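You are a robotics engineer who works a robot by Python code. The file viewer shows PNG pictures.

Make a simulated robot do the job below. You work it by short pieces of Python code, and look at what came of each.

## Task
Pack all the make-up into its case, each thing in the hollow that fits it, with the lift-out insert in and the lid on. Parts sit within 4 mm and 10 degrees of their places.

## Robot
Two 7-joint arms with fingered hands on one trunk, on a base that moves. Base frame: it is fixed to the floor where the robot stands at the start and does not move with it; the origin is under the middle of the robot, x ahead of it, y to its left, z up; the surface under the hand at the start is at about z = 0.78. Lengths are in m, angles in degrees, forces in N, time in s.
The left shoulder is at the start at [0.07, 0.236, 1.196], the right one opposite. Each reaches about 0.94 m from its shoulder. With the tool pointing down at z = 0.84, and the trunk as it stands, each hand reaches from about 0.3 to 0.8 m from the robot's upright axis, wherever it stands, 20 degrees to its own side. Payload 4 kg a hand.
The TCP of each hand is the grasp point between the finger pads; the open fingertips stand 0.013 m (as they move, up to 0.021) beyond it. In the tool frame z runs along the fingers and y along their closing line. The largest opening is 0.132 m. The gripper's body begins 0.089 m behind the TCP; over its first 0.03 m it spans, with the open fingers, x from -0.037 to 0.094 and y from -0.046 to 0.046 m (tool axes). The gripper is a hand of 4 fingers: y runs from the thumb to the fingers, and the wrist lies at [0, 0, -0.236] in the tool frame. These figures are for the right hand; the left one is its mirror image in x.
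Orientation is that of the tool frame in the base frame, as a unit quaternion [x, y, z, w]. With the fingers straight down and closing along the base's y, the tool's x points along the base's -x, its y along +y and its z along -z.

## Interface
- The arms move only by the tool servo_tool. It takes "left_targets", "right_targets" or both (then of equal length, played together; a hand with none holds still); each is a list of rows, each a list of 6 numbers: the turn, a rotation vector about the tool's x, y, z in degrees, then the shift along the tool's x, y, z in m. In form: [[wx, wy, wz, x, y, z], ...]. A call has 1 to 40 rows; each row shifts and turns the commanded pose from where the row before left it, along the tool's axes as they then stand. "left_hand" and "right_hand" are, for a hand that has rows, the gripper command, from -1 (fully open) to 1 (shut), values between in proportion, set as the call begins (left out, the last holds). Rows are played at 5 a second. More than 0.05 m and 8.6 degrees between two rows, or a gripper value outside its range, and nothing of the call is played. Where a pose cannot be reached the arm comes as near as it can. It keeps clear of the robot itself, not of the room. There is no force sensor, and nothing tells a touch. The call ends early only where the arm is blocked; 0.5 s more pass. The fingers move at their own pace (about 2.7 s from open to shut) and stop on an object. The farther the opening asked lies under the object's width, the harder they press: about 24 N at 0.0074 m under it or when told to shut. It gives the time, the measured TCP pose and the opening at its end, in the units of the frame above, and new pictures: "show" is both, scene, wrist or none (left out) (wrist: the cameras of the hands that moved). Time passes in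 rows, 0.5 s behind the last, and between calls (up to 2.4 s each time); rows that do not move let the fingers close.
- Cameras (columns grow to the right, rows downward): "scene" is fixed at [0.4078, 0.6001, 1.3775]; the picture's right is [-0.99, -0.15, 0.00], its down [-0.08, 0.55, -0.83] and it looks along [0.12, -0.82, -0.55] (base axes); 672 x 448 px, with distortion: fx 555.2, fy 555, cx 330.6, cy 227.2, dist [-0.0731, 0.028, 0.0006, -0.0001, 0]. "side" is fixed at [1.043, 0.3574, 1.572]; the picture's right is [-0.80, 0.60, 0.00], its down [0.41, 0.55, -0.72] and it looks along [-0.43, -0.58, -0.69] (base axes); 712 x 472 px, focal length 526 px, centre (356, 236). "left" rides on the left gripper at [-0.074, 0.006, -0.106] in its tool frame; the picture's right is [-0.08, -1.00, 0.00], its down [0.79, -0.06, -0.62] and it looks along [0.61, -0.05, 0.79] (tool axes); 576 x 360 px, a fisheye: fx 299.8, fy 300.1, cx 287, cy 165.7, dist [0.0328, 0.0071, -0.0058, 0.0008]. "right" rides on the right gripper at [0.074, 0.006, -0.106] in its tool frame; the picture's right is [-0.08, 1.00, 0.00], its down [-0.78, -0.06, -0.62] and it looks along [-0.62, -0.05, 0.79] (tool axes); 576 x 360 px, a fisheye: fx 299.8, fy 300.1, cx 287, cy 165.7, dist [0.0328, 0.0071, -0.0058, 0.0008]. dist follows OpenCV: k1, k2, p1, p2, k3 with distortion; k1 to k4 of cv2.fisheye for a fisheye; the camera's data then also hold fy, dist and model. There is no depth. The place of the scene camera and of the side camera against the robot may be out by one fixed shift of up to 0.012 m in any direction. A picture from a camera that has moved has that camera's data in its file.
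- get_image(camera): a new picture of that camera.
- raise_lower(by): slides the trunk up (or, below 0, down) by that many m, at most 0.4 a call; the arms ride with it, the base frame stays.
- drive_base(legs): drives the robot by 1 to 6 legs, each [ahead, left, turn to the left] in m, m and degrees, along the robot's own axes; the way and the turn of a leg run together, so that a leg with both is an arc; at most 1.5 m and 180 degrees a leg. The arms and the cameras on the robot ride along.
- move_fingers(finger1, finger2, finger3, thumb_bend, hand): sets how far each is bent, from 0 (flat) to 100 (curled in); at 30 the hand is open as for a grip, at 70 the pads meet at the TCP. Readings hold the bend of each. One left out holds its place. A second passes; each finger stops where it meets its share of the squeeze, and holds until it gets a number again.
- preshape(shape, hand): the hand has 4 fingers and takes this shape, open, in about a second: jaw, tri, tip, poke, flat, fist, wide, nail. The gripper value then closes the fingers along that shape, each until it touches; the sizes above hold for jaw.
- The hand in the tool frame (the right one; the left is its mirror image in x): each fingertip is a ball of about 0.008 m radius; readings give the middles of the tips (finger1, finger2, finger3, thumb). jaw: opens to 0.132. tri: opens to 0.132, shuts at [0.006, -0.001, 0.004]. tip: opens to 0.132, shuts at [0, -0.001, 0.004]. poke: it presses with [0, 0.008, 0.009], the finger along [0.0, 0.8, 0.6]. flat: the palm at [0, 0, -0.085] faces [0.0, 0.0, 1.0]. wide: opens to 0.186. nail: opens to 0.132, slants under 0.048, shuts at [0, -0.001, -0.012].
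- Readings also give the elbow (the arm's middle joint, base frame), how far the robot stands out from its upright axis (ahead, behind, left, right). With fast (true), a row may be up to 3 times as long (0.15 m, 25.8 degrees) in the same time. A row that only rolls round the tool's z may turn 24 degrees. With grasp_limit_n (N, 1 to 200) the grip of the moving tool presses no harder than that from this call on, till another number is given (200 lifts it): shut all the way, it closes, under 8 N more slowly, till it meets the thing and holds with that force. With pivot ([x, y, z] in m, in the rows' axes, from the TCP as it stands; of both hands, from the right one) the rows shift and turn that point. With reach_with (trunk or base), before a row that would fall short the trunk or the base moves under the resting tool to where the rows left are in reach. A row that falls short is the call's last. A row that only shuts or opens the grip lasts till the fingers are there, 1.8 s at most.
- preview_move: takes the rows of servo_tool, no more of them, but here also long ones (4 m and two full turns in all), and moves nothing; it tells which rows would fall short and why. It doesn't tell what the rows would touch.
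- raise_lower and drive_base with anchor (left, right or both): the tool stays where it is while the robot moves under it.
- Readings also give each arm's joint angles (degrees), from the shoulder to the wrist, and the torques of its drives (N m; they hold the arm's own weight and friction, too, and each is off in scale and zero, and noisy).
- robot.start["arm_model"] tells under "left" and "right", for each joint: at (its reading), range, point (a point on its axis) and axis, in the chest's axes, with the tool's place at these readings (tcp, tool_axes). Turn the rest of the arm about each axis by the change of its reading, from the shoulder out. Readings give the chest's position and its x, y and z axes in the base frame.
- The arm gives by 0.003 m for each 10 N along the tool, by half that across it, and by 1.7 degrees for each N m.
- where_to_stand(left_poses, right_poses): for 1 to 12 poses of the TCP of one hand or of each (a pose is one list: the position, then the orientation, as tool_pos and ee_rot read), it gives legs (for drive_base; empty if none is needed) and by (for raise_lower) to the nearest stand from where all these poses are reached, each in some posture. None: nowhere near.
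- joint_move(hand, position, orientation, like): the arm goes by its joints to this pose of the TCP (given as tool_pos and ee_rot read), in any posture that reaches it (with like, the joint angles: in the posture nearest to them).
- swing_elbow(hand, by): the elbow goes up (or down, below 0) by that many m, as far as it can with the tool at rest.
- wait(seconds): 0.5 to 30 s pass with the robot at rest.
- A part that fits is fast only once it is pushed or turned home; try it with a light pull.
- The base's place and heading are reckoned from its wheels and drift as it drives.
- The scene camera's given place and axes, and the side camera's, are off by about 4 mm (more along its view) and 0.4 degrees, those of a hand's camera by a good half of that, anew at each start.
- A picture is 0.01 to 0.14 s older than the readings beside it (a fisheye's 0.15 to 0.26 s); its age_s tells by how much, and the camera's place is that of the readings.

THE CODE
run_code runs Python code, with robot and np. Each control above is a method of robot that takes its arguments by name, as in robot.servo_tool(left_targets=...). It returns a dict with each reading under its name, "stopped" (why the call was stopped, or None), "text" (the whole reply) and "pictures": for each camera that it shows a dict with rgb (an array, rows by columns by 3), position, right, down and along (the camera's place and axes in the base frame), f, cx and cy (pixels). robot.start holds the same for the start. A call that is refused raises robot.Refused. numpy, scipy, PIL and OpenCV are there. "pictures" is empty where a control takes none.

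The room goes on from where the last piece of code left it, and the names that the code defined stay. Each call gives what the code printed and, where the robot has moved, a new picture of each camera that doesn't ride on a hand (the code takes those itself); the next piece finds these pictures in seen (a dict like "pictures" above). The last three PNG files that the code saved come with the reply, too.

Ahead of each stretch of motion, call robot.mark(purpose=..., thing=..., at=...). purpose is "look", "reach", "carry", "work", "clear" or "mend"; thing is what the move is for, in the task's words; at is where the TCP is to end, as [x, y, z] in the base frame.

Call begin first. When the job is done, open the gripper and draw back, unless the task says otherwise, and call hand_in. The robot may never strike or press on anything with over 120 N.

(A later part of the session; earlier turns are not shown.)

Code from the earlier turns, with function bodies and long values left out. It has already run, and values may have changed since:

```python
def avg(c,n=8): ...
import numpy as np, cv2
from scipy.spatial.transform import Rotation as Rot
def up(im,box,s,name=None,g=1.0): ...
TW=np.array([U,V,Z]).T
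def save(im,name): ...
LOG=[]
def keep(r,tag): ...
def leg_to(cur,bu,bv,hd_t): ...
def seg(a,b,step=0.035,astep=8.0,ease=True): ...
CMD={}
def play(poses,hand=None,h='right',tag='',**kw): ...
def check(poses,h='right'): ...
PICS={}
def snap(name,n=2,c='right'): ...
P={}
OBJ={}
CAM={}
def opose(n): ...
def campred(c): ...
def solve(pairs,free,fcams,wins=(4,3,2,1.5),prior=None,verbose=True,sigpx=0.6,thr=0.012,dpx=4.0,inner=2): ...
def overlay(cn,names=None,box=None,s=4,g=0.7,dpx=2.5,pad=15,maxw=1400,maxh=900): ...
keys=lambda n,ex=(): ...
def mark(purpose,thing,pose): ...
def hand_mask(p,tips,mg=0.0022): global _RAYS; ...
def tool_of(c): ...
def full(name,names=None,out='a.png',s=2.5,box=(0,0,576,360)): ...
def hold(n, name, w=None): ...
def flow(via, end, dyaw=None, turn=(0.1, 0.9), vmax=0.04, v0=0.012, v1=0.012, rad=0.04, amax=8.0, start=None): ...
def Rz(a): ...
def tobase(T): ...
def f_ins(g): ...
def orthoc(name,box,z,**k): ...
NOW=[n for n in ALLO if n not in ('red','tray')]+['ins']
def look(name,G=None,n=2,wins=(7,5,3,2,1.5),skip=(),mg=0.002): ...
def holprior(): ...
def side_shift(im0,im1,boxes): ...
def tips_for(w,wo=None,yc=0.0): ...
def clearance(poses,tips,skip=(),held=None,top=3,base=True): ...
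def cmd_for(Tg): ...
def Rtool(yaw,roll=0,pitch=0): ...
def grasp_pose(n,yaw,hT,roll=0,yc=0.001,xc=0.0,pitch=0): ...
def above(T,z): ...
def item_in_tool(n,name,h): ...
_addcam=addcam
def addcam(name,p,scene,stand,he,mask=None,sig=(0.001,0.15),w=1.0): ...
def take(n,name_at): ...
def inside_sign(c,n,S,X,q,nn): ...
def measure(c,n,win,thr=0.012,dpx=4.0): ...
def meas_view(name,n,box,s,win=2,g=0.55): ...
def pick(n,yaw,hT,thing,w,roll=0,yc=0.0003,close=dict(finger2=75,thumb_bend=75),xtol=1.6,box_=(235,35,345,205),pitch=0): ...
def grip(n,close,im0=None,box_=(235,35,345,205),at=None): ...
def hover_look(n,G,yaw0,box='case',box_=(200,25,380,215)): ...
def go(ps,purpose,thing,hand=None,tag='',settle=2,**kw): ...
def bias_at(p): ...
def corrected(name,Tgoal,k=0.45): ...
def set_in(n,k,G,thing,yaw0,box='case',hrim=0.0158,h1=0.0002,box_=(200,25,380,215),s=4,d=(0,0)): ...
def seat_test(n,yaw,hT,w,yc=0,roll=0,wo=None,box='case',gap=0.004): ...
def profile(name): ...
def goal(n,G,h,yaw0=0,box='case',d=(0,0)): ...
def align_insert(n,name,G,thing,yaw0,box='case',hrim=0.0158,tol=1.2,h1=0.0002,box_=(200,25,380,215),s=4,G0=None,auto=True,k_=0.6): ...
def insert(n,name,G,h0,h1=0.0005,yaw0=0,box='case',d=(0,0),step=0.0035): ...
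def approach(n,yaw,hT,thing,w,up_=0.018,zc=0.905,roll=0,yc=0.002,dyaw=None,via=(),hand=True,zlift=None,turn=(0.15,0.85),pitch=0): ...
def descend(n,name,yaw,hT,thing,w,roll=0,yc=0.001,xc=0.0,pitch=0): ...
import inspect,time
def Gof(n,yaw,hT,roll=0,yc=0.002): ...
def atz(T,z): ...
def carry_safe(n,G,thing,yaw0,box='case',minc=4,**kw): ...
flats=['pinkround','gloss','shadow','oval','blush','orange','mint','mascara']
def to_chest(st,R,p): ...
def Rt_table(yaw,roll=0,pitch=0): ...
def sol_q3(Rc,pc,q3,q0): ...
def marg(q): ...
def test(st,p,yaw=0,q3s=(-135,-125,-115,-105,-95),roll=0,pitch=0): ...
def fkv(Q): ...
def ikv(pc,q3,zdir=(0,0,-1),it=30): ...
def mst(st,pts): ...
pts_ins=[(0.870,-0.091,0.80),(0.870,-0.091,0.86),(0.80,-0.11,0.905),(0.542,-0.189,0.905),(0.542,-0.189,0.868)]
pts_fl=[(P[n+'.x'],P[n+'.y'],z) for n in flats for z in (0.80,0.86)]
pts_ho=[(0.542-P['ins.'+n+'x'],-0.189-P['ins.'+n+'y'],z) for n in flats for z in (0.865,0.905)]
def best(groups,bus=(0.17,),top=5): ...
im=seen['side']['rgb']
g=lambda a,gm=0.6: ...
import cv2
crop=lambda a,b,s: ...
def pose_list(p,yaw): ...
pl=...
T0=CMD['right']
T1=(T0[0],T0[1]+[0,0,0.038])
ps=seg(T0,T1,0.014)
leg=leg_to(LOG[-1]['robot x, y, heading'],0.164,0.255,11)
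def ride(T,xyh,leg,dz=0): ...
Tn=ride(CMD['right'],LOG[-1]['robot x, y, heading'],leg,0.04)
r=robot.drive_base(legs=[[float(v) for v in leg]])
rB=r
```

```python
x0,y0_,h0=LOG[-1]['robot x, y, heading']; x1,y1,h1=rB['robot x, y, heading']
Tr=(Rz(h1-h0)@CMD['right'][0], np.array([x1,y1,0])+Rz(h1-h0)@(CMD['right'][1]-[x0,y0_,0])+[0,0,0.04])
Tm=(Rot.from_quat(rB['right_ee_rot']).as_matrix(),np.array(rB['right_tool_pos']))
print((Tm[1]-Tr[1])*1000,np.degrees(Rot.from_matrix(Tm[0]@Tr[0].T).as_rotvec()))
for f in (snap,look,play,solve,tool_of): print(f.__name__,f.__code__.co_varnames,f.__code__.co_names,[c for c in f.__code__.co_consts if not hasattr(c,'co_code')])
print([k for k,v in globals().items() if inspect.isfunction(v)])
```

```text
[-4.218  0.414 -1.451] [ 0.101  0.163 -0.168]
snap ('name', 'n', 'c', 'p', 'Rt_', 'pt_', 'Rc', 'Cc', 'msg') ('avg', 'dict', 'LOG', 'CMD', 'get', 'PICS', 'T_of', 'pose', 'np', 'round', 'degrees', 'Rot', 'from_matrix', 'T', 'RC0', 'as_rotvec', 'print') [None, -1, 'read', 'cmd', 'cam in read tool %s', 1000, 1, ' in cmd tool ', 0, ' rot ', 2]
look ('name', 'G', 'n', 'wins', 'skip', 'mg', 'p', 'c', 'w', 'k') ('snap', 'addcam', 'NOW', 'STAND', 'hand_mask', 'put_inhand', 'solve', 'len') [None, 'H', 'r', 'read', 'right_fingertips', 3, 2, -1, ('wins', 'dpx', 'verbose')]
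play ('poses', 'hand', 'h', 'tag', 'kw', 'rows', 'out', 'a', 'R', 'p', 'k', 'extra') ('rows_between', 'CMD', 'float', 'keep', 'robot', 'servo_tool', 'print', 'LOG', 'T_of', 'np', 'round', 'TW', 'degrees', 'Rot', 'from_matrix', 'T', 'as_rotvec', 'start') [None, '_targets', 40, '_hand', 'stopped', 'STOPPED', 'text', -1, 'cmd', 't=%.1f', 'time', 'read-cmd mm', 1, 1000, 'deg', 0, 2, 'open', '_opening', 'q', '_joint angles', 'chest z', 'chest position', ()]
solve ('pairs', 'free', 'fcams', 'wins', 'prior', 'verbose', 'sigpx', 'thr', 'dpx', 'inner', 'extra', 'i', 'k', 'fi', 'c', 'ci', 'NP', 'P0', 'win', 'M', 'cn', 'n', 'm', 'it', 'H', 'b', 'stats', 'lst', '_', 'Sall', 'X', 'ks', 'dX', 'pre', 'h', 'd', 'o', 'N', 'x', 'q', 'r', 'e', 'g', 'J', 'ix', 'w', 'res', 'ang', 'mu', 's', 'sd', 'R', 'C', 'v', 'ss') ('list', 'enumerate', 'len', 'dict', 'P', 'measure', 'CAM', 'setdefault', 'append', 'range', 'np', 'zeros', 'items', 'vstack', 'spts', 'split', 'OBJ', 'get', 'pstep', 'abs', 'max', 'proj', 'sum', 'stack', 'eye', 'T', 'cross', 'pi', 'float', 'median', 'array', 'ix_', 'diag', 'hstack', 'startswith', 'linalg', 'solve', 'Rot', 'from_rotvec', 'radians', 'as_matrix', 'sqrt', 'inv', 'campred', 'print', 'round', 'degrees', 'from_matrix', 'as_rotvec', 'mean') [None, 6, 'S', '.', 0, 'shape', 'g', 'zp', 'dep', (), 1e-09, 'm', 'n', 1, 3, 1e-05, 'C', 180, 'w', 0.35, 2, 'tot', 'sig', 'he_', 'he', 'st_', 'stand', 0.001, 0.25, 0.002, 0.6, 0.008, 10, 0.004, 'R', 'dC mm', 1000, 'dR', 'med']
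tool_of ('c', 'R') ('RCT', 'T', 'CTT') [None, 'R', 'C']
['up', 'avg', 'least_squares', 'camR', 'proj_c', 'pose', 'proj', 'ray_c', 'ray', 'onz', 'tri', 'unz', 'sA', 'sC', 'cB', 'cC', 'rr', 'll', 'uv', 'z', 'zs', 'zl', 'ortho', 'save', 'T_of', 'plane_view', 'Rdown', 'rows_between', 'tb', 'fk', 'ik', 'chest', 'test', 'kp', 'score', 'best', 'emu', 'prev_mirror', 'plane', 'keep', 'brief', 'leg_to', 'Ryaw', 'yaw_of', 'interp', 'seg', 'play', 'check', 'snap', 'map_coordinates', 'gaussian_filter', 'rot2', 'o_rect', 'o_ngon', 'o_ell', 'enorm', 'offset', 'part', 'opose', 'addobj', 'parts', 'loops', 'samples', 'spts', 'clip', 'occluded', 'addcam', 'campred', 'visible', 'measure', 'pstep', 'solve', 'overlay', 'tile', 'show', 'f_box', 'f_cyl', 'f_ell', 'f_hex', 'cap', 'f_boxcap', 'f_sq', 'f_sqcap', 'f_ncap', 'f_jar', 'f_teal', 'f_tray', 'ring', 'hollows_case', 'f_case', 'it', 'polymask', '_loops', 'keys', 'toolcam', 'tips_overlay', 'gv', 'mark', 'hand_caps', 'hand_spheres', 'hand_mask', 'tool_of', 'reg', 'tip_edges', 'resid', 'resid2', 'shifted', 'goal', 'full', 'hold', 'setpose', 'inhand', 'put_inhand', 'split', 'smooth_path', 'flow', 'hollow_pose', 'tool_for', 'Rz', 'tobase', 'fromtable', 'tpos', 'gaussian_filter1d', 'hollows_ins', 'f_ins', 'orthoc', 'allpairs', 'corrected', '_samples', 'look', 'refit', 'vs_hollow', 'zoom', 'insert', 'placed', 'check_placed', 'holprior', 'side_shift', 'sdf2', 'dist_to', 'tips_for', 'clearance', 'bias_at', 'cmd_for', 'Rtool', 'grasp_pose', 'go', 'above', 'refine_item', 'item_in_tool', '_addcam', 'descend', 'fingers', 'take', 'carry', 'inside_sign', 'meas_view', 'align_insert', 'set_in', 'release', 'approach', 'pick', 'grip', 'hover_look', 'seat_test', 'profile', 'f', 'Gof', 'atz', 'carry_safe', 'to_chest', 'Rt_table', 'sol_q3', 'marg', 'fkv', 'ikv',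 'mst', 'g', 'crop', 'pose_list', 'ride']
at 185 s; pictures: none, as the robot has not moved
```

```python
LOG.append(keep(rB,'drive B') if len(inspect.signature(keep).parameters)>1 else rB)
CMD['right']=(Tm[0],0.75*Tm[1]+0.25*Tr[1]); LOG[-1]['cmd']=CMD['right']
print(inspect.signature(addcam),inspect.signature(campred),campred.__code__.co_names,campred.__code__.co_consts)
STAND='B'
for i in range(3): P['st_B.%d'%i]=0.0
snap('B0',3); 
c=addcam('B0',PICS['B0'],list(NOW),STAND,'r') if False else None
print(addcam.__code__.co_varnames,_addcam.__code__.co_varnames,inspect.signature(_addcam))
save(g(crop(PICS['B0']['rgb'],(0,0,576,360),2.5),0.7),'a.png')
```

```text
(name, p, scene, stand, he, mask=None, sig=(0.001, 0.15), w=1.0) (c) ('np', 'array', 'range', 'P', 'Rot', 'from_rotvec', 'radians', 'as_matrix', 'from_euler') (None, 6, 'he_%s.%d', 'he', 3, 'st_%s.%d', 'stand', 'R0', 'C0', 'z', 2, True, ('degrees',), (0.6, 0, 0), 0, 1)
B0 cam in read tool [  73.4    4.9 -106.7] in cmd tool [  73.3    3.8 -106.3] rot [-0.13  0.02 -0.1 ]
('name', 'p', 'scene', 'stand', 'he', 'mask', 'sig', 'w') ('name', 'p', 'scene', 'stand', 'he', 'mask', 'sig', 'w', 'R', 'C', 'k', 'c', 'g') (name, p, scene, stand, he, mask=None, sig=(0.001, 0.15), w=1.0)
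at 185 s; pictures: a.png
```

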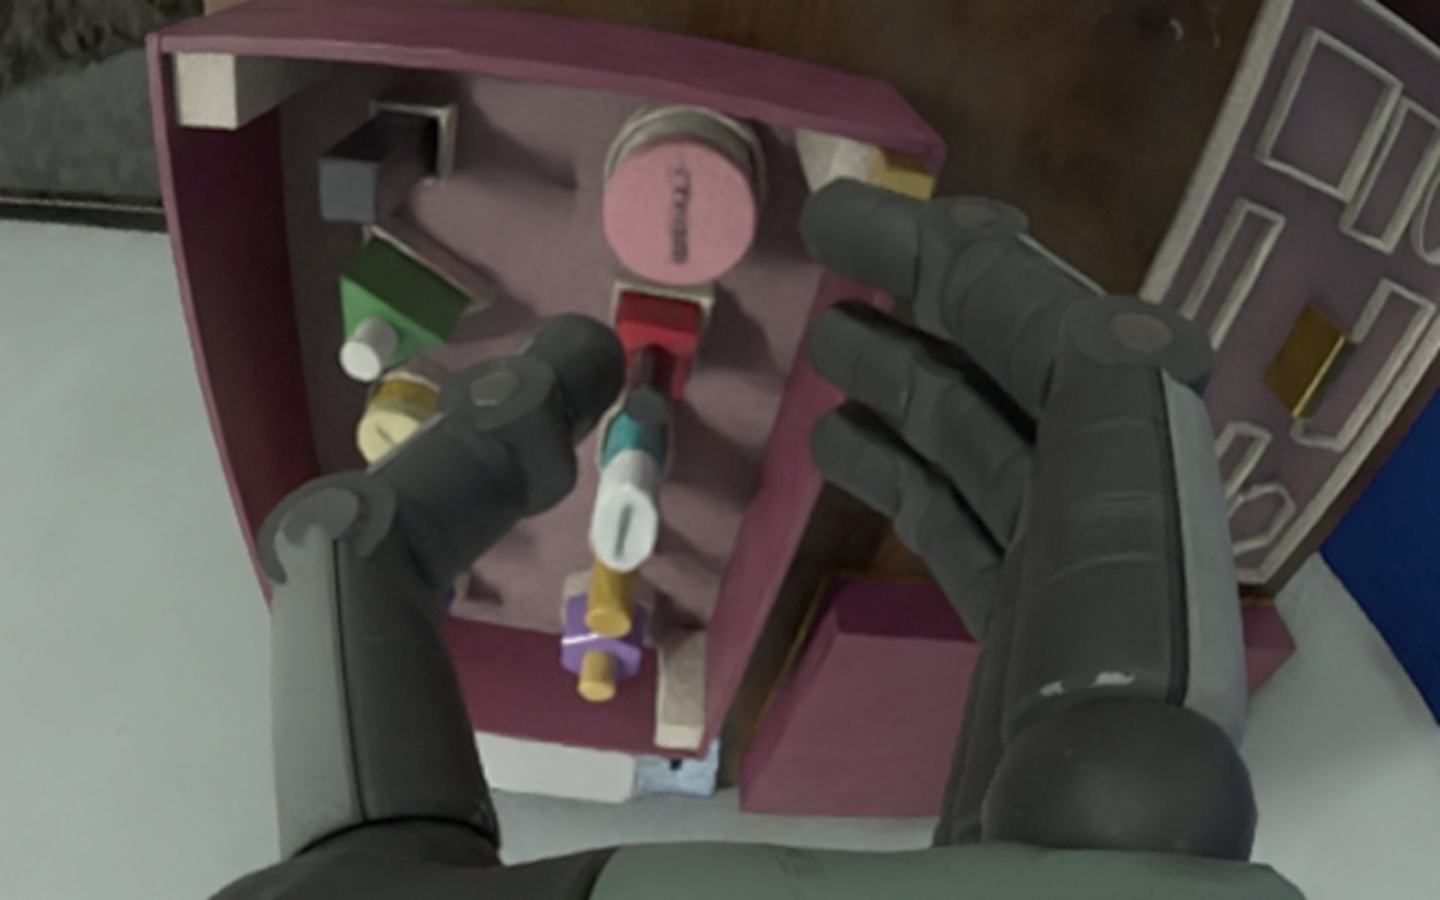

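```python
p=PICS['B0']
addcam('B0',p,list(NOW),'B','r',mask=hand_mask(p,p['read']['right_fingertips'],0.002))
prs=[('B0',o) for o in NOW if o in('case',) or o.endswith('_p')]
st_,sd=solve(prs,['st_B.0','st_B.1','st_B.2'],['B0'],wins=(12,9,7,5,3,2,1.5),prior={'st_B.0':(0,0.01),'st_B.1':(0,0.01),'st_B.2':(0,1)})
print({k:round(P[k]*(1 if k.endswith('2') else 1000),2) for k in P if k.startswith('st_B')})
save(overlay('B0',list(NOW),(0,0,576,360),2.6,g=0.7,maxw=1500,maxh=940),'a.png')
```

```text
B0 dC mm [-0.  -0.   1.4] dR [ 0.    0.47 -0.  ] n 1084 med 0.61
{'st_B.0': np.float64(-0.33), 'st_B.1': np.float64(-1.54), 'st_B.2': np.float64(-0.17)}
at 185 s; pictures: a.png
```

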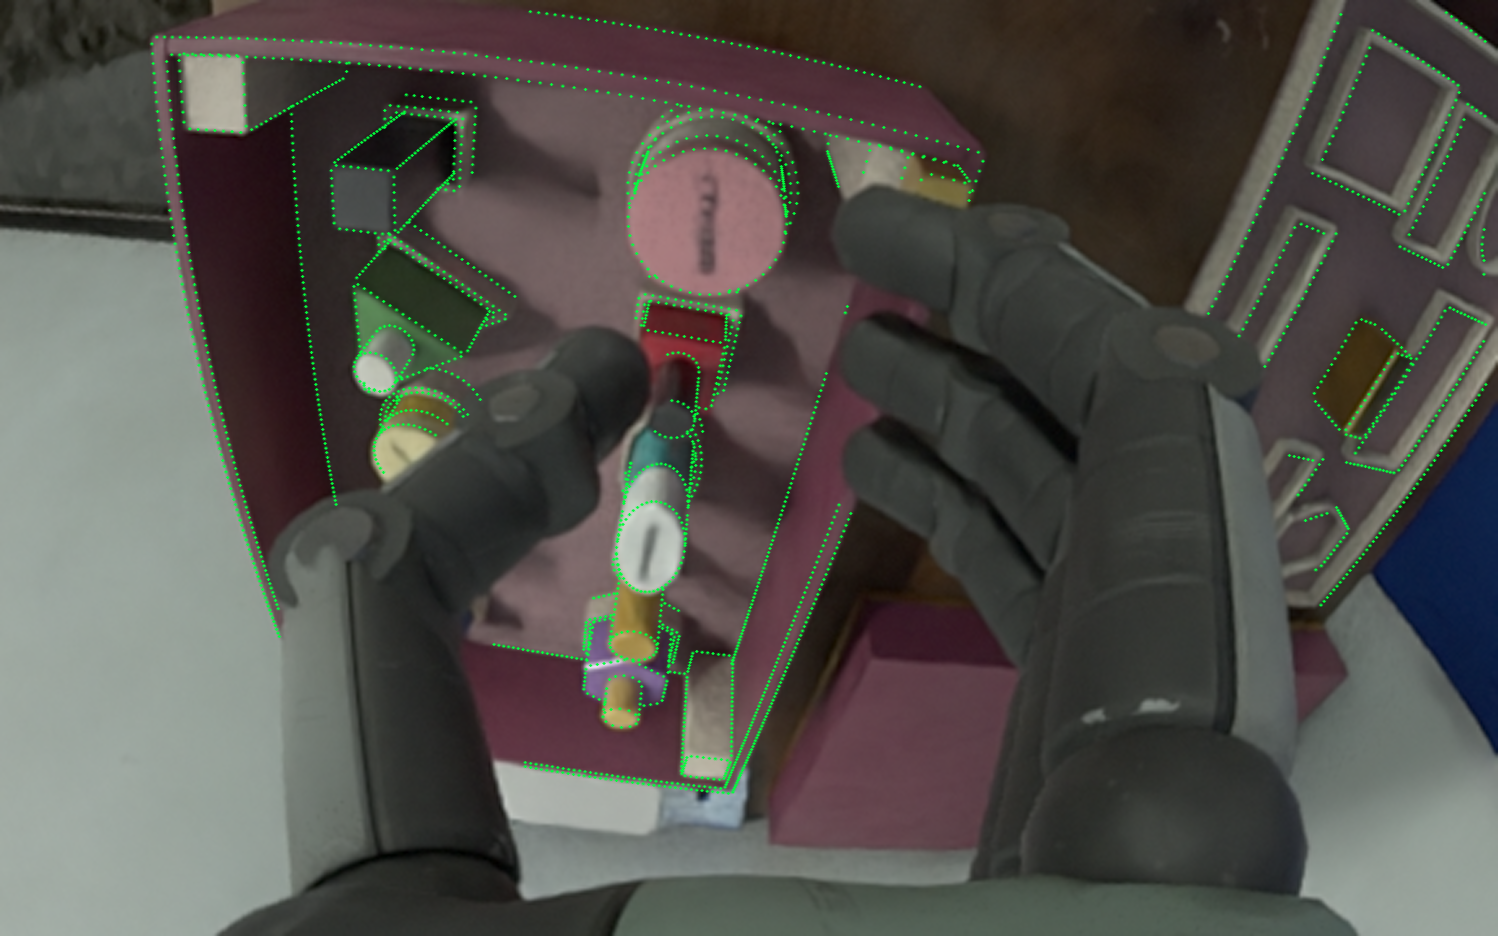

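```python
print(opose('ins'),OBJ['ins'].get('zp'),OBJ['case'].get('zp'),opose('case')[1],{k:P[k] for k in P if '.' not in k or k.split('.')[0] in ('z','tab','table')})
Tg=grasp_pose('ins',-89.9,0.021+0.025,0,0.0); T=cmd_for(Tg)
ps=flow([atz(T,0.905)[1]],T,turn=(0.1,0.8),v1=0.008) if False else flow([above(T,0.905)],T,turn=(0.1,0.8),v1=0.008)
print(len(ps),clearance(ps,tips_for(0.031),top=4),np.round([p_[1]@TW for p_ in ps],3))
print(check(ps+[cmd_for(grasp_pose('ins',-89.9,0.021,0,0.0))]))
```

```text
(array([[ 1.   , -0.002,  0.   ],
       [ 0.002,  1.   ,  0.   ],
       [ 0.   ,  0.   ,  1.   ]]), array([ 0.869, -0.091,  0.782])) g.zi g.zc [ 0.542 -0.189  0.787] {}
12 [('ins:handle:f4', 10.2, 11), ('case:key:f2', 39.9, 0), ('case:key:f1', 39.9, 1), ('case:key:f4', 42.6, 2)] [[ 0.612 -0.068  0.916]
 [ 0.634 -0.069  0.915]
 [ 0.665 -0.072  0.914]
 [ 0.704 -0.075  0.912]
 [ 0.744 -0.078  0.91 ]
 [ 0.784 -0.082  0.909]
 [ 0.823 -0.085  0.907]
 [ 0.858 -0.088  0.899]
 [ 0.872 -0.089  0.874]
 [ 0.872 -0.089  0.851]
 [ 0.872 -0.089  0.836]
 [ 0.872 -0.089  0.827]]
every row is in reach
at 185 s; pictures: scene, side
```

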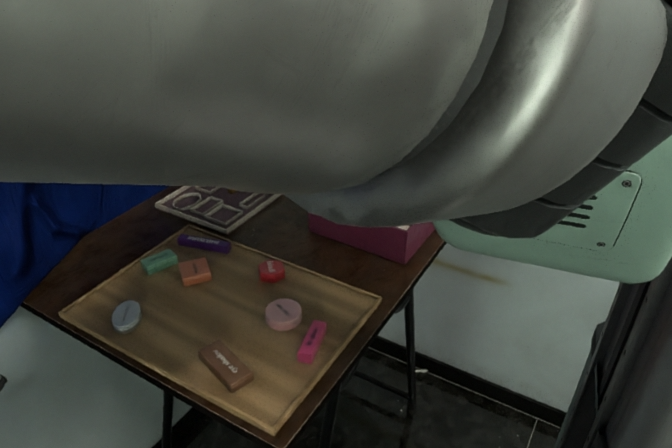

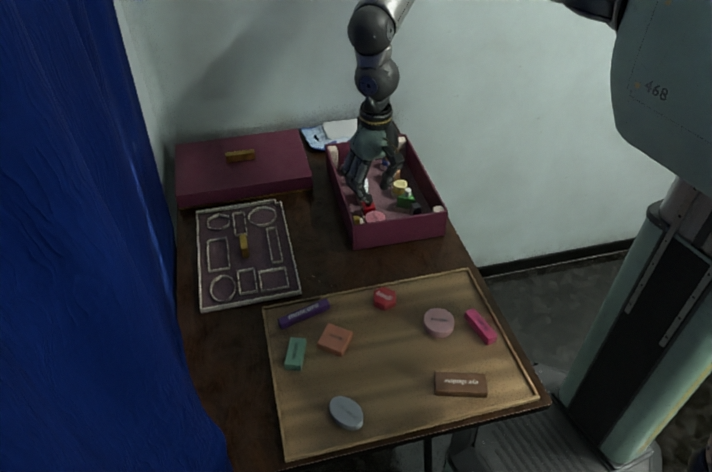

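```python
go(ps,'reach','lift-out insert',tag='pre ins',settle=3)
look('ins_pre',n=3,skip=('ins',))
save(overlay('ins_pre',list(NOW),(0,0,576,360),2.6,g=0.6,maxw=1500,maxh=940),'a.png')
save(g(crop(PICS['ins_pre']['rgb'],(0,0,576,360),2.6),0.6),'b.png')
```

```text
pre ins t=188.3 read-cmd mm [-1.5 -0.8  1.6] deg [-0.16  0.03 -0.11] open 0.0297 q [82.2, 36.4, -122.0, 41.6, -58.7, 21.7, 114.1] chest z 1.32
{"right joints allow a turn about the tool's z of": [90.0, -300.0]}
ins_pre cam in read tool [  73.6    5.9 -106.8] in cmd tool [  72.8    3.9 -108.5] rot [-0.2   0.01 -0.29]
ins_pre dC mm [-0.4 -0.4  1.4] dR [-0.07 -0.   -0.01] n 212 med 0.65
at 188 s; pictures: scene, side, a.png, b.png
```

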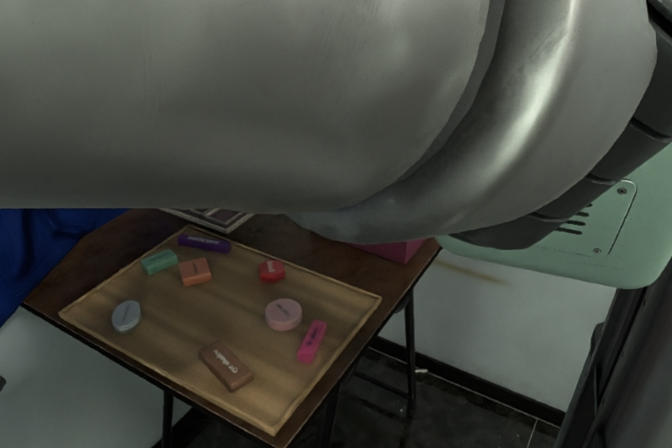

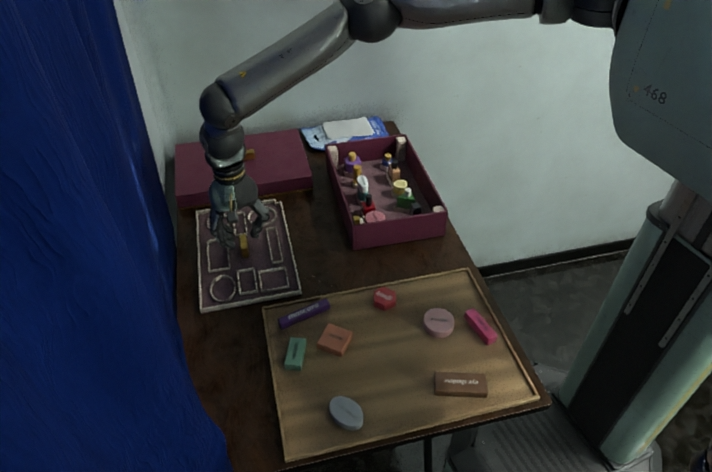

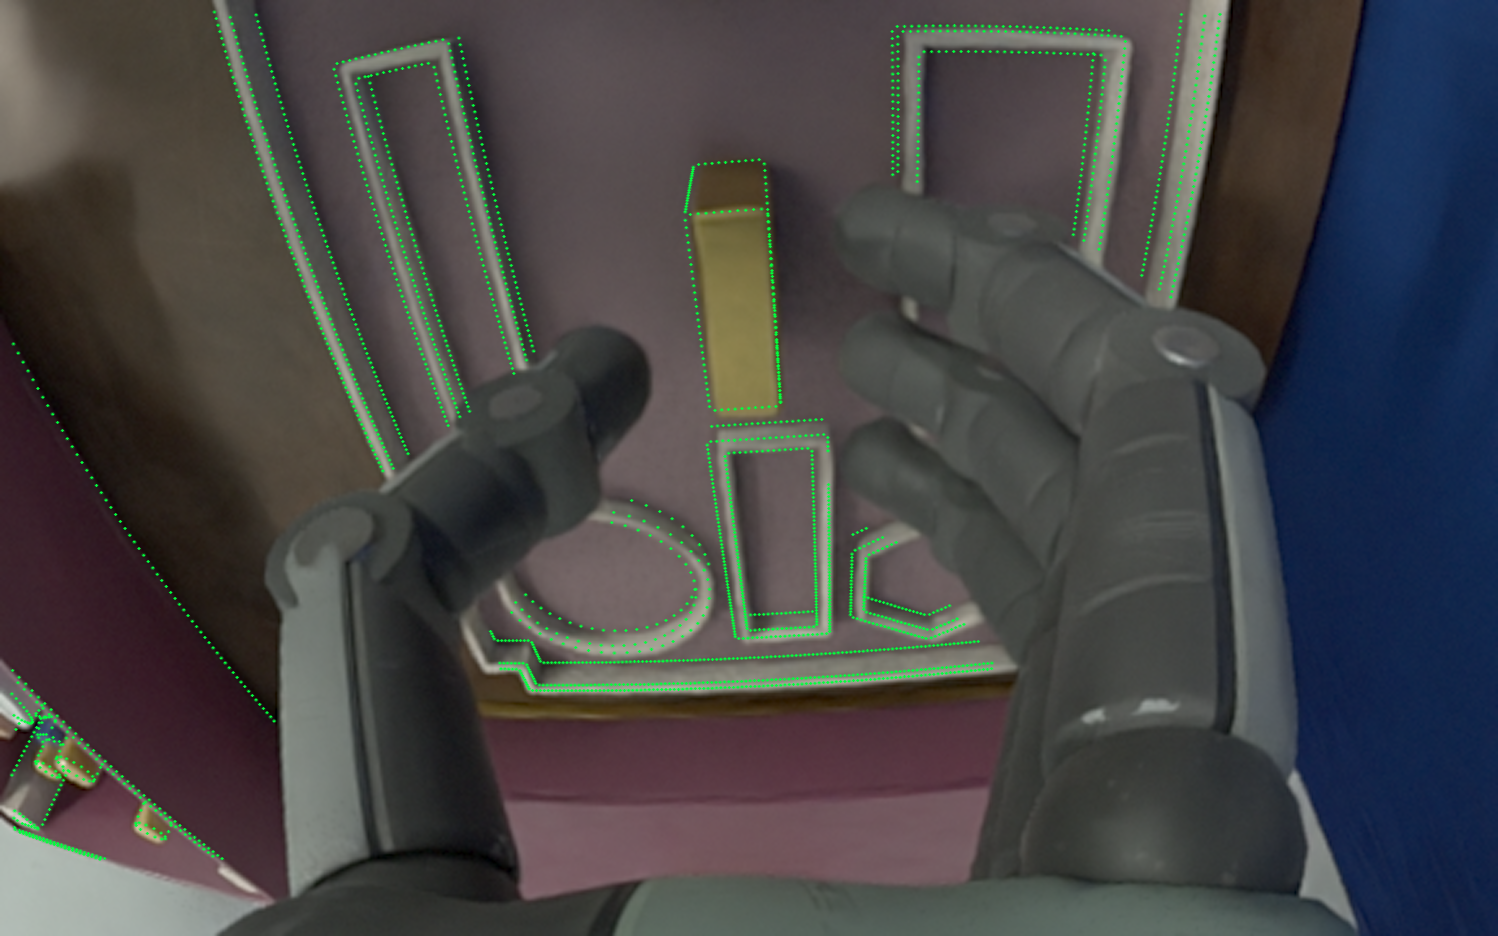

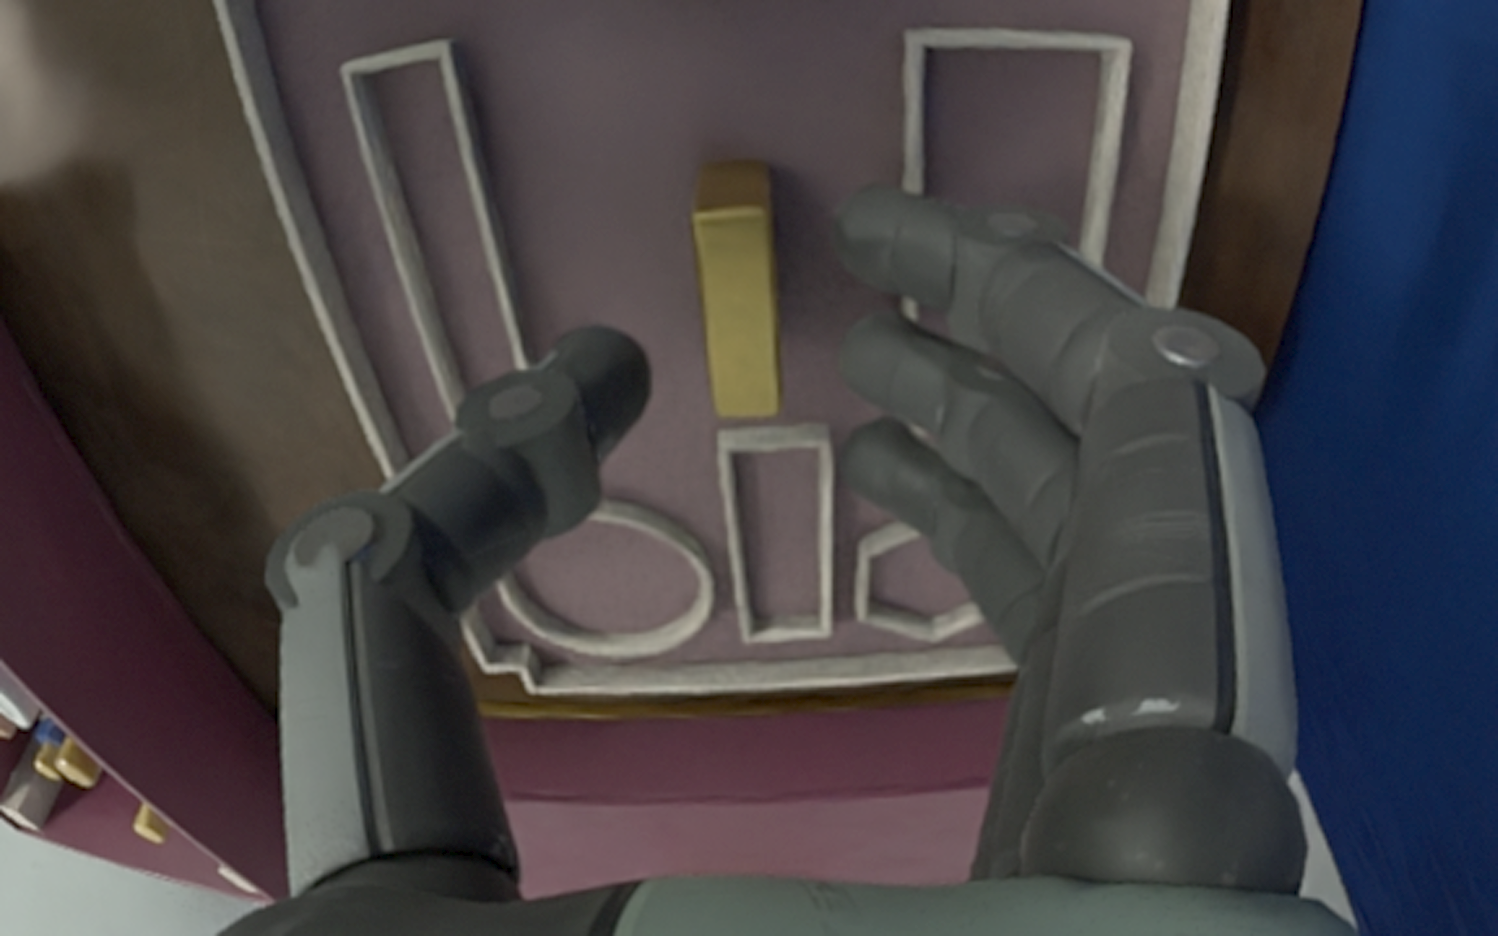

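```python
P_bak=dict(P)
print(keys('ins')); print({k:P[k] for k in P if k.startswith('g.')})
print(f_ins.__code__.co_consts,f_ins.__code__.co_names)
print(holprior())
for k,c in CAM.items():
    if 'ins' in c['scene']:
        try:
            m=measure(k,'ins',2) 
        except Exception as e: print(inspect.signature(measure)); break
```

```text
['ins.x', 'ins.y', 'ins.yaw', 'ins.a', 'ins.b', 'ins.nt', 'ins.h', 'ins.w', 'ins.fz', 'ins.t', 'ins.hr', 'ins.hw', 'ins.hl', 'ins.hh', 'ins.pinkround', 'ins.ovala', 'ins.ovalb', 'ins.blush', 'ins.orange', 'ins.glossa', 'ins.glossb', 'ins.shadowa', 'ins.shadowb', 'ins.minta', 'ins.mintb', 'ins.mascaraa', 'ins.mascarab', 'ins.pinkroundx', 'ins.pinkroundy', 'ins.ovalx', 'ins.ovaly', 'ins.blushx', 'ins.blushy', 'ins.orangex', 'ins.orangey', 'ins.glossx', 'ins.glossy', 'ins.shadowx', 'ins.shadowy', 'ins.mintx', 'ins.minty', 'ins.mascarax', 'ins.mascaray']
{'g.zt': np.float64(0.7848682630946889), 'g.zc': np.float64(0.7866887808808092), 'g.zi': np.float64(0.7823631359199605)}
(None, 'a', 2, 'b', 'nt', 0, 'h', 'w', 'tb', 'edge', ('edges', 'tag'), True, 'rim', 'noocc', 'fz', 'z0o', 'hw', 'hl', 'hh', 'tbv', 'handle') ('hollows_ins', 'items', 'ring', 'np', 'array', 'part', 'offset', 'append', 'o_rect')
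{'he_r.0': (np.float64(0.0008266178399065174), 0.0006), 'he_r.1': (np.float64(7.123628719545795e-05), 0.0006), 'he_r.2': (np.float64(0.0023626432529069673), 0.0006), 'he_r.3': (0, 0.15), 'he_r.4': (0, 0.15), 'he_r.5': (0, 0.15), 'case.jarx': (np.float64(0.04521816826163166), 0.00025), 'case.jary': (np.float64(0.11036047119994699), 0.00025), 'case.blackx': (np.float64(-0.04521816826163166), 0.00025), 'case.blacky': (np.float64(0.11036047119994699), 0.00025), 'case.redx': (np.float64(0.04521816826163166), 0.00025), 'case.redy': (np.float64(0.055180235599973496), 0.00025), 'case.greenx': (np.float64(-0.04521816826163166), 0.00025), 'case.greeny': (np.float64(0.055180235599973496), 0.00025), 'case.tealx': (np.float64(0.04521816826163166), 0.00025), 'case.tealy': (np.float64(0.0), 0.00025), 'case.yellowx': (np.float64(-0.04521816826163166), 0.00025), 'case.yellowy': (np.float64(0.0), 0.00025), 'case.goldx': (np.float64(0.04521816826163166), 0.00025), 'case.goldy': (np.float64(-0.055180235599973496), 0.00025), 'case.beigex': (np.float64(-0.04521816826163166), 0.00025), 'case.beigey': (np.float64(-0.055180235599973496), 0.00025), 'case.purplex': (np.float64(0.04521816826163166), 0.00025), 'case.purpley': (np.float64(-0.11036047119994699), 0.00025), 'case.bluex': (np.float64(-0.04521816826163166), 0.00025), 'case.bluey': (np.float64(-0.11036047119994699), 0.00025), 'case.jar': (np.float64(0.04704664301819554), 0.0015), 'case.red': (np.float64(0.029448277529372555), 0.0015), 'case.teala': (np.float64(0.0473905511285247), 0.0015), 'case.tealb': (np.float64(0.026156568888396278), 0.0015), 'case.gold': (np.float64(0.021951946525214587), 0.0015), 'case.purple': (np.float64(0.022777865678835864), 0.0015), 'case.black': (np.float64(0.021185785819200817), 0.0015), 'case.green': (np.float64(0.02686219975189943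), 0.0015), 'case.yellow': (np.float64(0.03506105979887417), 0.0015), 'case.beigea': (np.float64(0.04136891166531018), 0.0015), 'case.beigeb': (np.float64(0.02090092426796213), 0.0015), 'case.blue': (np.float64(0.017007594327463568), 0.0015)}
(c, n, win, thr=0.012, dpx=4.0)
at 188 s; pictures: none, as the robot has not moved
```

```python
P['ins.t']=0.0022; P['ins.w']=0.0025; P['ins.hw']=0.0132
for k,a in [('pinkround','pinkround.a'),('ovala','oval.a'),('ovalb','oval.b'),('orange','orange.a'),('glossa','gloss.a'),('glossb','gloss.b'),('shadowa','shadow.a'),('shadowb','shadow.b'),('minta','mint.a'),('mintb','mint.b'),('mascaraa','mascara.a'),('mascarab','mascara.b')]:
    P['ins.'+k]=P[a]+0.003
P['ins.blush']=P['blush.R']+0.0018
CAM['ins_pre']['scene']=list(NOW)
views=['ins_pre','B0']+[k for k in ('jar_hov','jar_rel','red_rel','teal_rel','gold_rel','purple_rel','green_hov','yellow_hov','beige_pre','green_pre','black_hov') if k in CAM]
for k in views: CAM[k].setdefault('w0',CAM[k]['w'])
prs=[(k,'ins') for k in views]+[(k,o) for k in views for o in CAM[k]['scene'] if o in ('case','tray') or o in flats]
fr=keys('ins')+['g.zi','st_B.0','st_B.1','st_B.2']
pr={k:(P[k],0.002) for k in fr}; pr['ins.yaw']=(P['ins.yaw'],1); pr['st_B.2']=(0,0.5); pr['ins.t']=(0.0021,0.0001); pr['ins.fz']=(0.003,0.0005)
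for k in ('ins.shadowy','ins.mascaray'): pr[k]=(0,0.0003)
t0=time.time(); st_,sd=solve(prs,fr,views,wins=(3,2.5,2,1.5,1.5),prior=pr,dpx=3); print(time.time()-t0)
print({k.replace('ins.',''):(round(P[k]*(1 if k.endswith(('yaw','.2')) else 1000),2),round(sd[k]*(1 if k.endswith(('yaw','.2')) else 1000),2)) for k in fr})
print({k:v for k,v in st_.items() if k[1]=='ins'})
save(meas_view('ins_pre','ins',(60,0,500,300),3.4),'a.png')
```

```text
ins_pre dC mm [ 0.3 -0.4  0.3] dR [0.11 0.24 0.02] n 1707 med 0.34
B0 dC mm [-0.4  0.3  1.7] dR [-0.    0.27  0.03] n 1307 med 0.23
jar_hov dC mm [-1.3  0.  -0.2] dR [-0.15 -0.08  0.09] n 1171 med 0.27
jar_rel dC mm [-0.4  0.9  0.3] dR [-0.06  0.    0.14] n 1165 med 0.45
red_rel dC mm [0.2 0.6 0.2] dR [-0.06 -0.03  0.01] n 1447 med 0.47
teal_rel dC mm [-1.  -1.2 -0.7] dR [ 0.04 -0.   -0.07] n 1490 med 0.59
gold_rel dC mm [-0.9 -1.2 -0.6] dR [ 0.04  0.01 -0.03] n 1262 med 0.39
purple_rel dC mm [-1.3  0.1  1.2] dR [-0.06 -0.1  -0.15] n 1173 med 0.27
green_hov dC mm [-1.4 -0.6  0.2] dR [-0.23  0.01 -0.02] n 1496 med 0.32
yellow_hov dC mm [-2.8  0.6  0.5] dR [-0.13  0.08  0.06] n 1398 med 0.35
beige_pre dC mm [0.3 3.1 1.4] dR [-0.15  0.03  0.11] n 1061 med 0.36
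green_pre dC mm [-0.1  3.1  0.1] dR [-0.05  0.16  0.06] n 1350 med 0.37
black_hov dC mm [-1.7 -0.4  0.3] dR [ 0.1   0.23 -0.03] n 776 med 0.29
15.958255529403687
{'x': (np.float64(869.67), np.float64(0.15)), 'y': (np.float64(-90.44), np.float64(0.11)), 'yaw': (np.float64(0.01), np.float64(0.05)), 'a': (np.float64(193.33), np.float64(0.25)), 'b': (np.float64(293.91), np.float64(0.34)), 'nt': (np.float64(12.51), np.float64(0.19)), 'h': (np.float64(9.46), np.float64(0.12)), 'w': (np.float64(2.78), np.float64(0.09)), 'fz': (np.float64(3.0), np.float64(0.5)), 't': (np.float64(2.3), np.float64(0.05)), 'hr': (np.float64(6.49), np.float64(0.12)), 'hw': (np.float64(11.88), np.float64(0.09)), 'hl': (np.float64(43.04), np.float64(0.2)), 'hh': (np.float64(28.5), np.float64(0.15)), 'pinkround': (np.float64(58.71), np.float64(0.23)), 'ovala': (np.float64(64.3), np.float64(0.89)), 'ovalb': (np.float64(44.11), np.float64(0.89)), 'blush': (np.float64(25.76), np.float64(0.21)), 'orange': (np.float64(50.69), np.float64(0.32)), 'glossa': (np.float64(73.39), np.float64(0.28)), 'glossb': (np.float64(22.68), np.float64(0.12)), 'shadowa': (np.float64(87.7), np.float64(0.51)), 'shadowb': (np.float64(38.72), np.float64(0.13)), 'minta': (np.float64(59.29), np.float64(0.62)), 'mintb': (np.float64(30.33), np.float64(0.55)), 'mascaraa': (np.float64(102.42), np.float64(0.52)), 'mascarab': (np.float64(19.2), np.float64(0.09)), 'pinkroundx': (np.float64(-48.19), np.float64(0.17)), 'pinkroundy': (np.float64(-98.24), np.float64(0.17)), 'ovalx': (np.float64(51.44), np.float64(0.39)), 'ovaly': (np.float64(98.35), np.float64(0.41)), 'blushx': (np.float64(50.2), np.float64(0.24)), 'blushy': (np.float64(-102.11), np.float64(0.21)), 'orangex': (np.float64(-48.52), np.float64(0.28)), 'orangey': (np.float64(98.51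), np.float64(0.23)), 'glossx': (np.float64(4.03), np.float64(0.08)), 'glossy': (np.float64(-85.05), np.float64(0.17)), 'shadowx': (np.float64(56.08), np.float64(0.09)), 'shadowy': (np.float64(0.01), np.float64(0.23)), 'mintx': (np.float64(3.52), np.float64(0.31)), 'minty': (np.float64(90.53), np.float64(0.33)), 'mascarax': (np.float64(-62.15), np.float64(0.09)), 'mascaray': (np.float64(-0.11), np.float64(0.23)), 'g.zi': (np.float64(782.31), np.float64(0.13)), 'st_B.0': (np.float64(-0.72), np.float64(0.56)), 'st_B.1': (np.float64(-2.04), np.float64(0.59)), 'st_B.2': (np.float64(-0.23), np.float64(0.1))}
{('ins_pre', 'ins'): (1563, 1752, 0.3058097885613366), ('B0', 'ins'): (358, 381, 0.17913676877157825), ('jar_hov', 'ins'): (269, 280, 0.17065518886616632), ('jar_rel', 'ins'): (232, 243, 0.1733273062539291), ('red_rel', 'ins'): (310, 318, 0.14405324902756778), ('teal_rel', 'ins'): (390, 413, 0.17700936664635142), ('gold_rel', 'ins'): (389, 413, 0.17706899375003274), ('purple_rel', 'ins'): (341, 367, 0.182355682436897), ('green_hov', 'ins'): (154, 184, 0.31437254564538697), ('yellow_hov', 'ins'): (17, 32, 0.15145775207991485), ('beige_pre', 'ins'): (395, 420, 0.1593221399658326), ('green_pre', 'ins'): (258, 284, 0.25934112888910404), ('black_hov', 'ins'): (47, 49, 0.29827409399033683)}
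at 188 s; pictures: a.png
```

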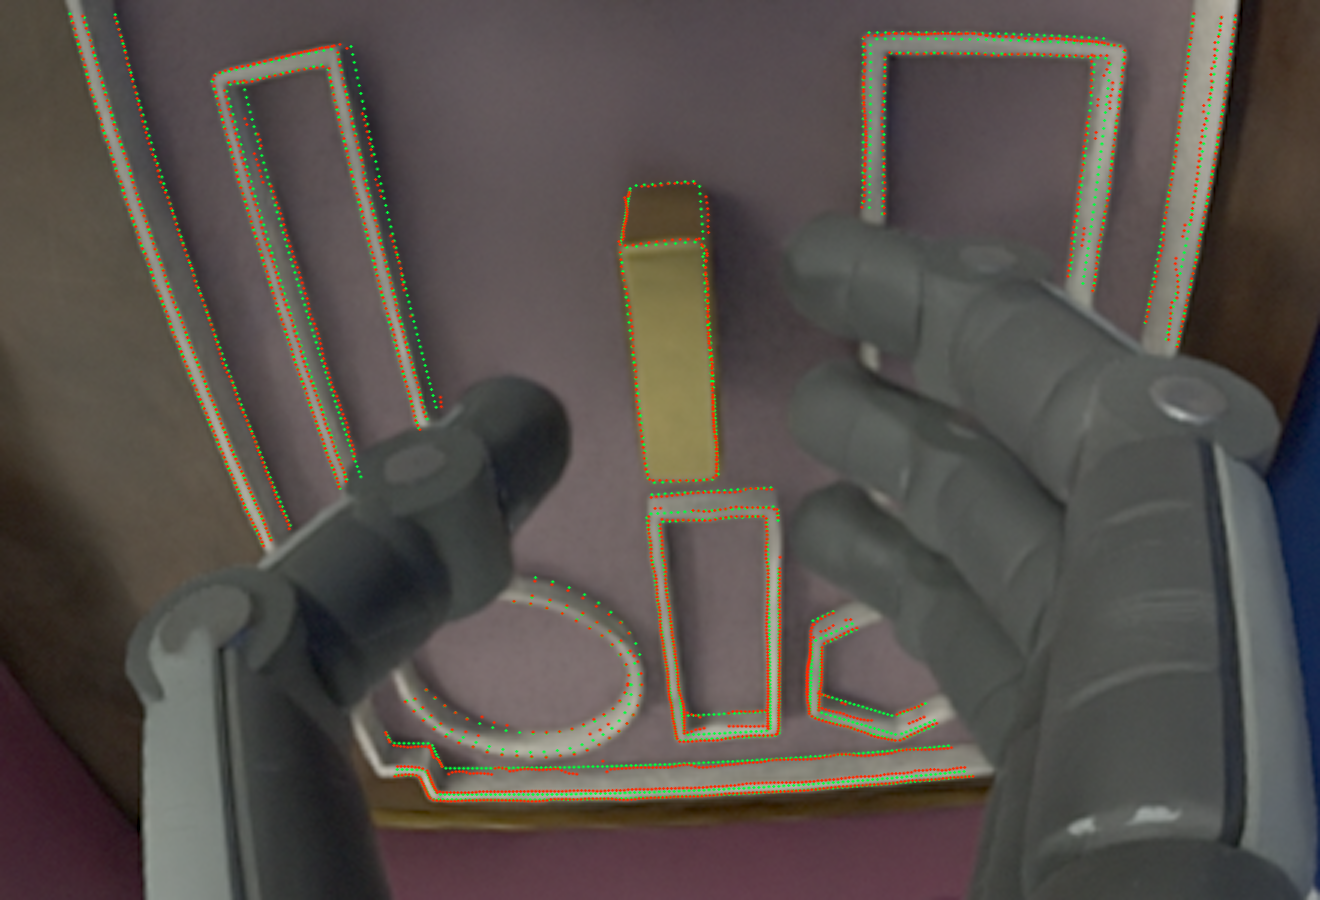

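```python
item_in_tool('ins','ins_pre',0.017)
T=corrected('ins_pre',grasp_pose('ins',P['ins.yaw']-90,0.022,0,0.0003),0.6); ps=seg(CMD['right'],T,0.009)
print(len(ps),clearance(ps,tips_for(0.031)))
go(ps,'reach','lift-out insert',tag='at ins',settle=1)
look('ins_at',n=2); v=item_in_tool('ins','ins_at',0.017)
save(meas_view('ins_at','ins',(60,0,500,300),3.0),'a.png')
```

```text
ins in tool mm [ 1.9 -0.2 29. ] tool yaw -89.8 tool z [-0.003 -0.001 -1.   ]
4 [('ins:shadow:f2', 4.5, 3), ('ins:handle:f4', 6.2, 1), ('case:wall:f4', 163.5, 3)]
at ins t=189.6 read-cmd mm [-1.7 -0.4  1. ] deg [-0.04 -0.   -0.39] open 0.0297 q [78.5, 33.6, -122.4, 36.3, -56.6, 23.5, 113.6] chest z 1.32
{"right joints allow a turn about the tool's z of": [80.0, -300.0]}
ins_at cam in read tool [  72.3    6.1 -106.2] in cmd tool [  72.     3.8 -107.2] rot [-0.15  0.13 -0.48]
ins_at dC mm [-0.3 -0.1  1.3] dR [ 0.03  0.28 -0.03] n 1812 med 0.63
ins in tool mm [0.  0.9 5.3] tool yaw -89.8 tool z [-0.003  0.    -1.   ]
at 190 s; pictures: scene, side, a.png
```

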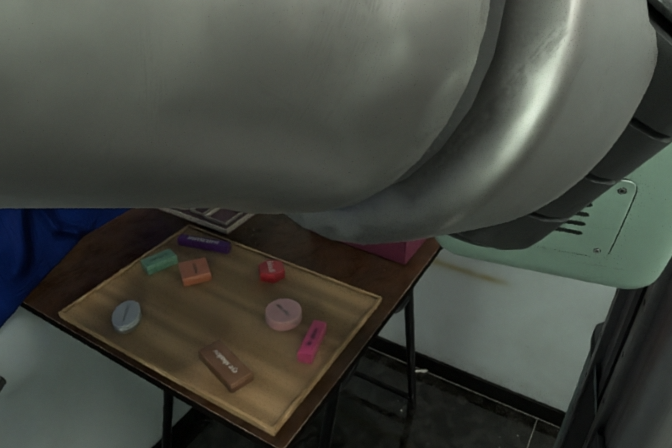

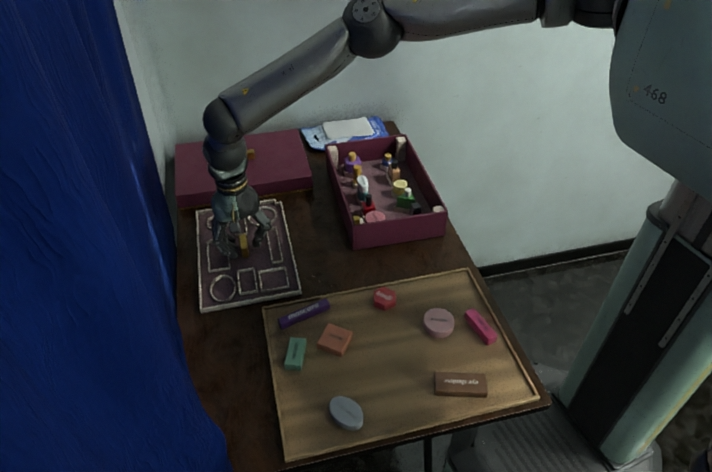

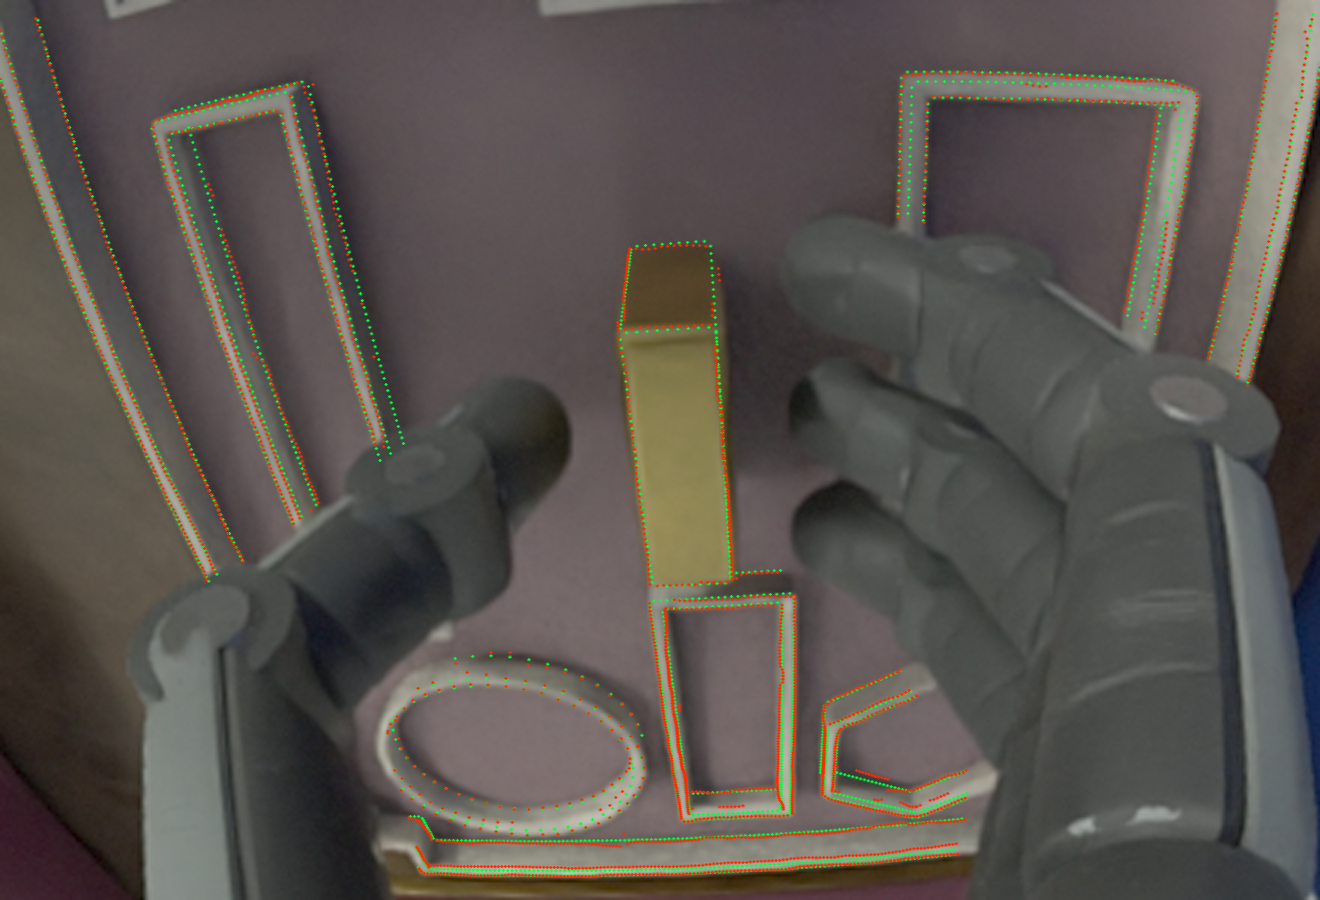

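```python
mark('reach','lift-out insert',CMD['right'])
r=play([CMD['right']],hand=1.0,tag='grip ins',grasp_limit_n=24)
print(np.round(np.array(r['right_fingertips'])*1000,1).tolist(),r['right_bend'])
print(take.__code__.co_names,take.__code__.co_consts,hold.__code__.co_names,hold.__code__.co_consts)
snap('ins_grip',3)
save(g(crop(PICS['ins_grip']['rgb'],(0,0,576,360),2.6),0.6),'b.png')
```

```text
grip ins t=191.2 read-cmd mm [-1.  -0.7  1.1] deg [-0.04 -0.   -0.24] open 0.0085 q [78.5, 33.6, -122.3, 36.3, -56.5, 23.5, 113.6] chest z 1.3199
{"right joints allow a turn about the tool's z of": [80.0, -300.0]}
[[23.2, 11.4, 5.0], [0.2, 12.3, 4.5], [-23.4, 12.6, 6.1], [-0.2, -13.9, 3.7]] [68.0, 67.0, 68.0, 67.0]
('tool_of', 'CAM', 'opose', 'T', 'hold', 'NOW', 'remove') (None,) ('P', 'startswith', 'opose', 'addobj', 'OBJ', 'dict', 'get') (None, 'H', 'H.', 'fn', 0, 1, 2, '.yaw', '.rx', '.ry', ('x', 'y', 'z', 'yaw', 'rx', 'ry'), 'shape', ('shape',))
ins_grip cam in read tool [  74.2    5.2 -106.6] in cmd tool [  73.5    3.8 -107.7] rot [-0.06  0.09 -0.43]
at 191 s; pictures: scene, side, b.png
```

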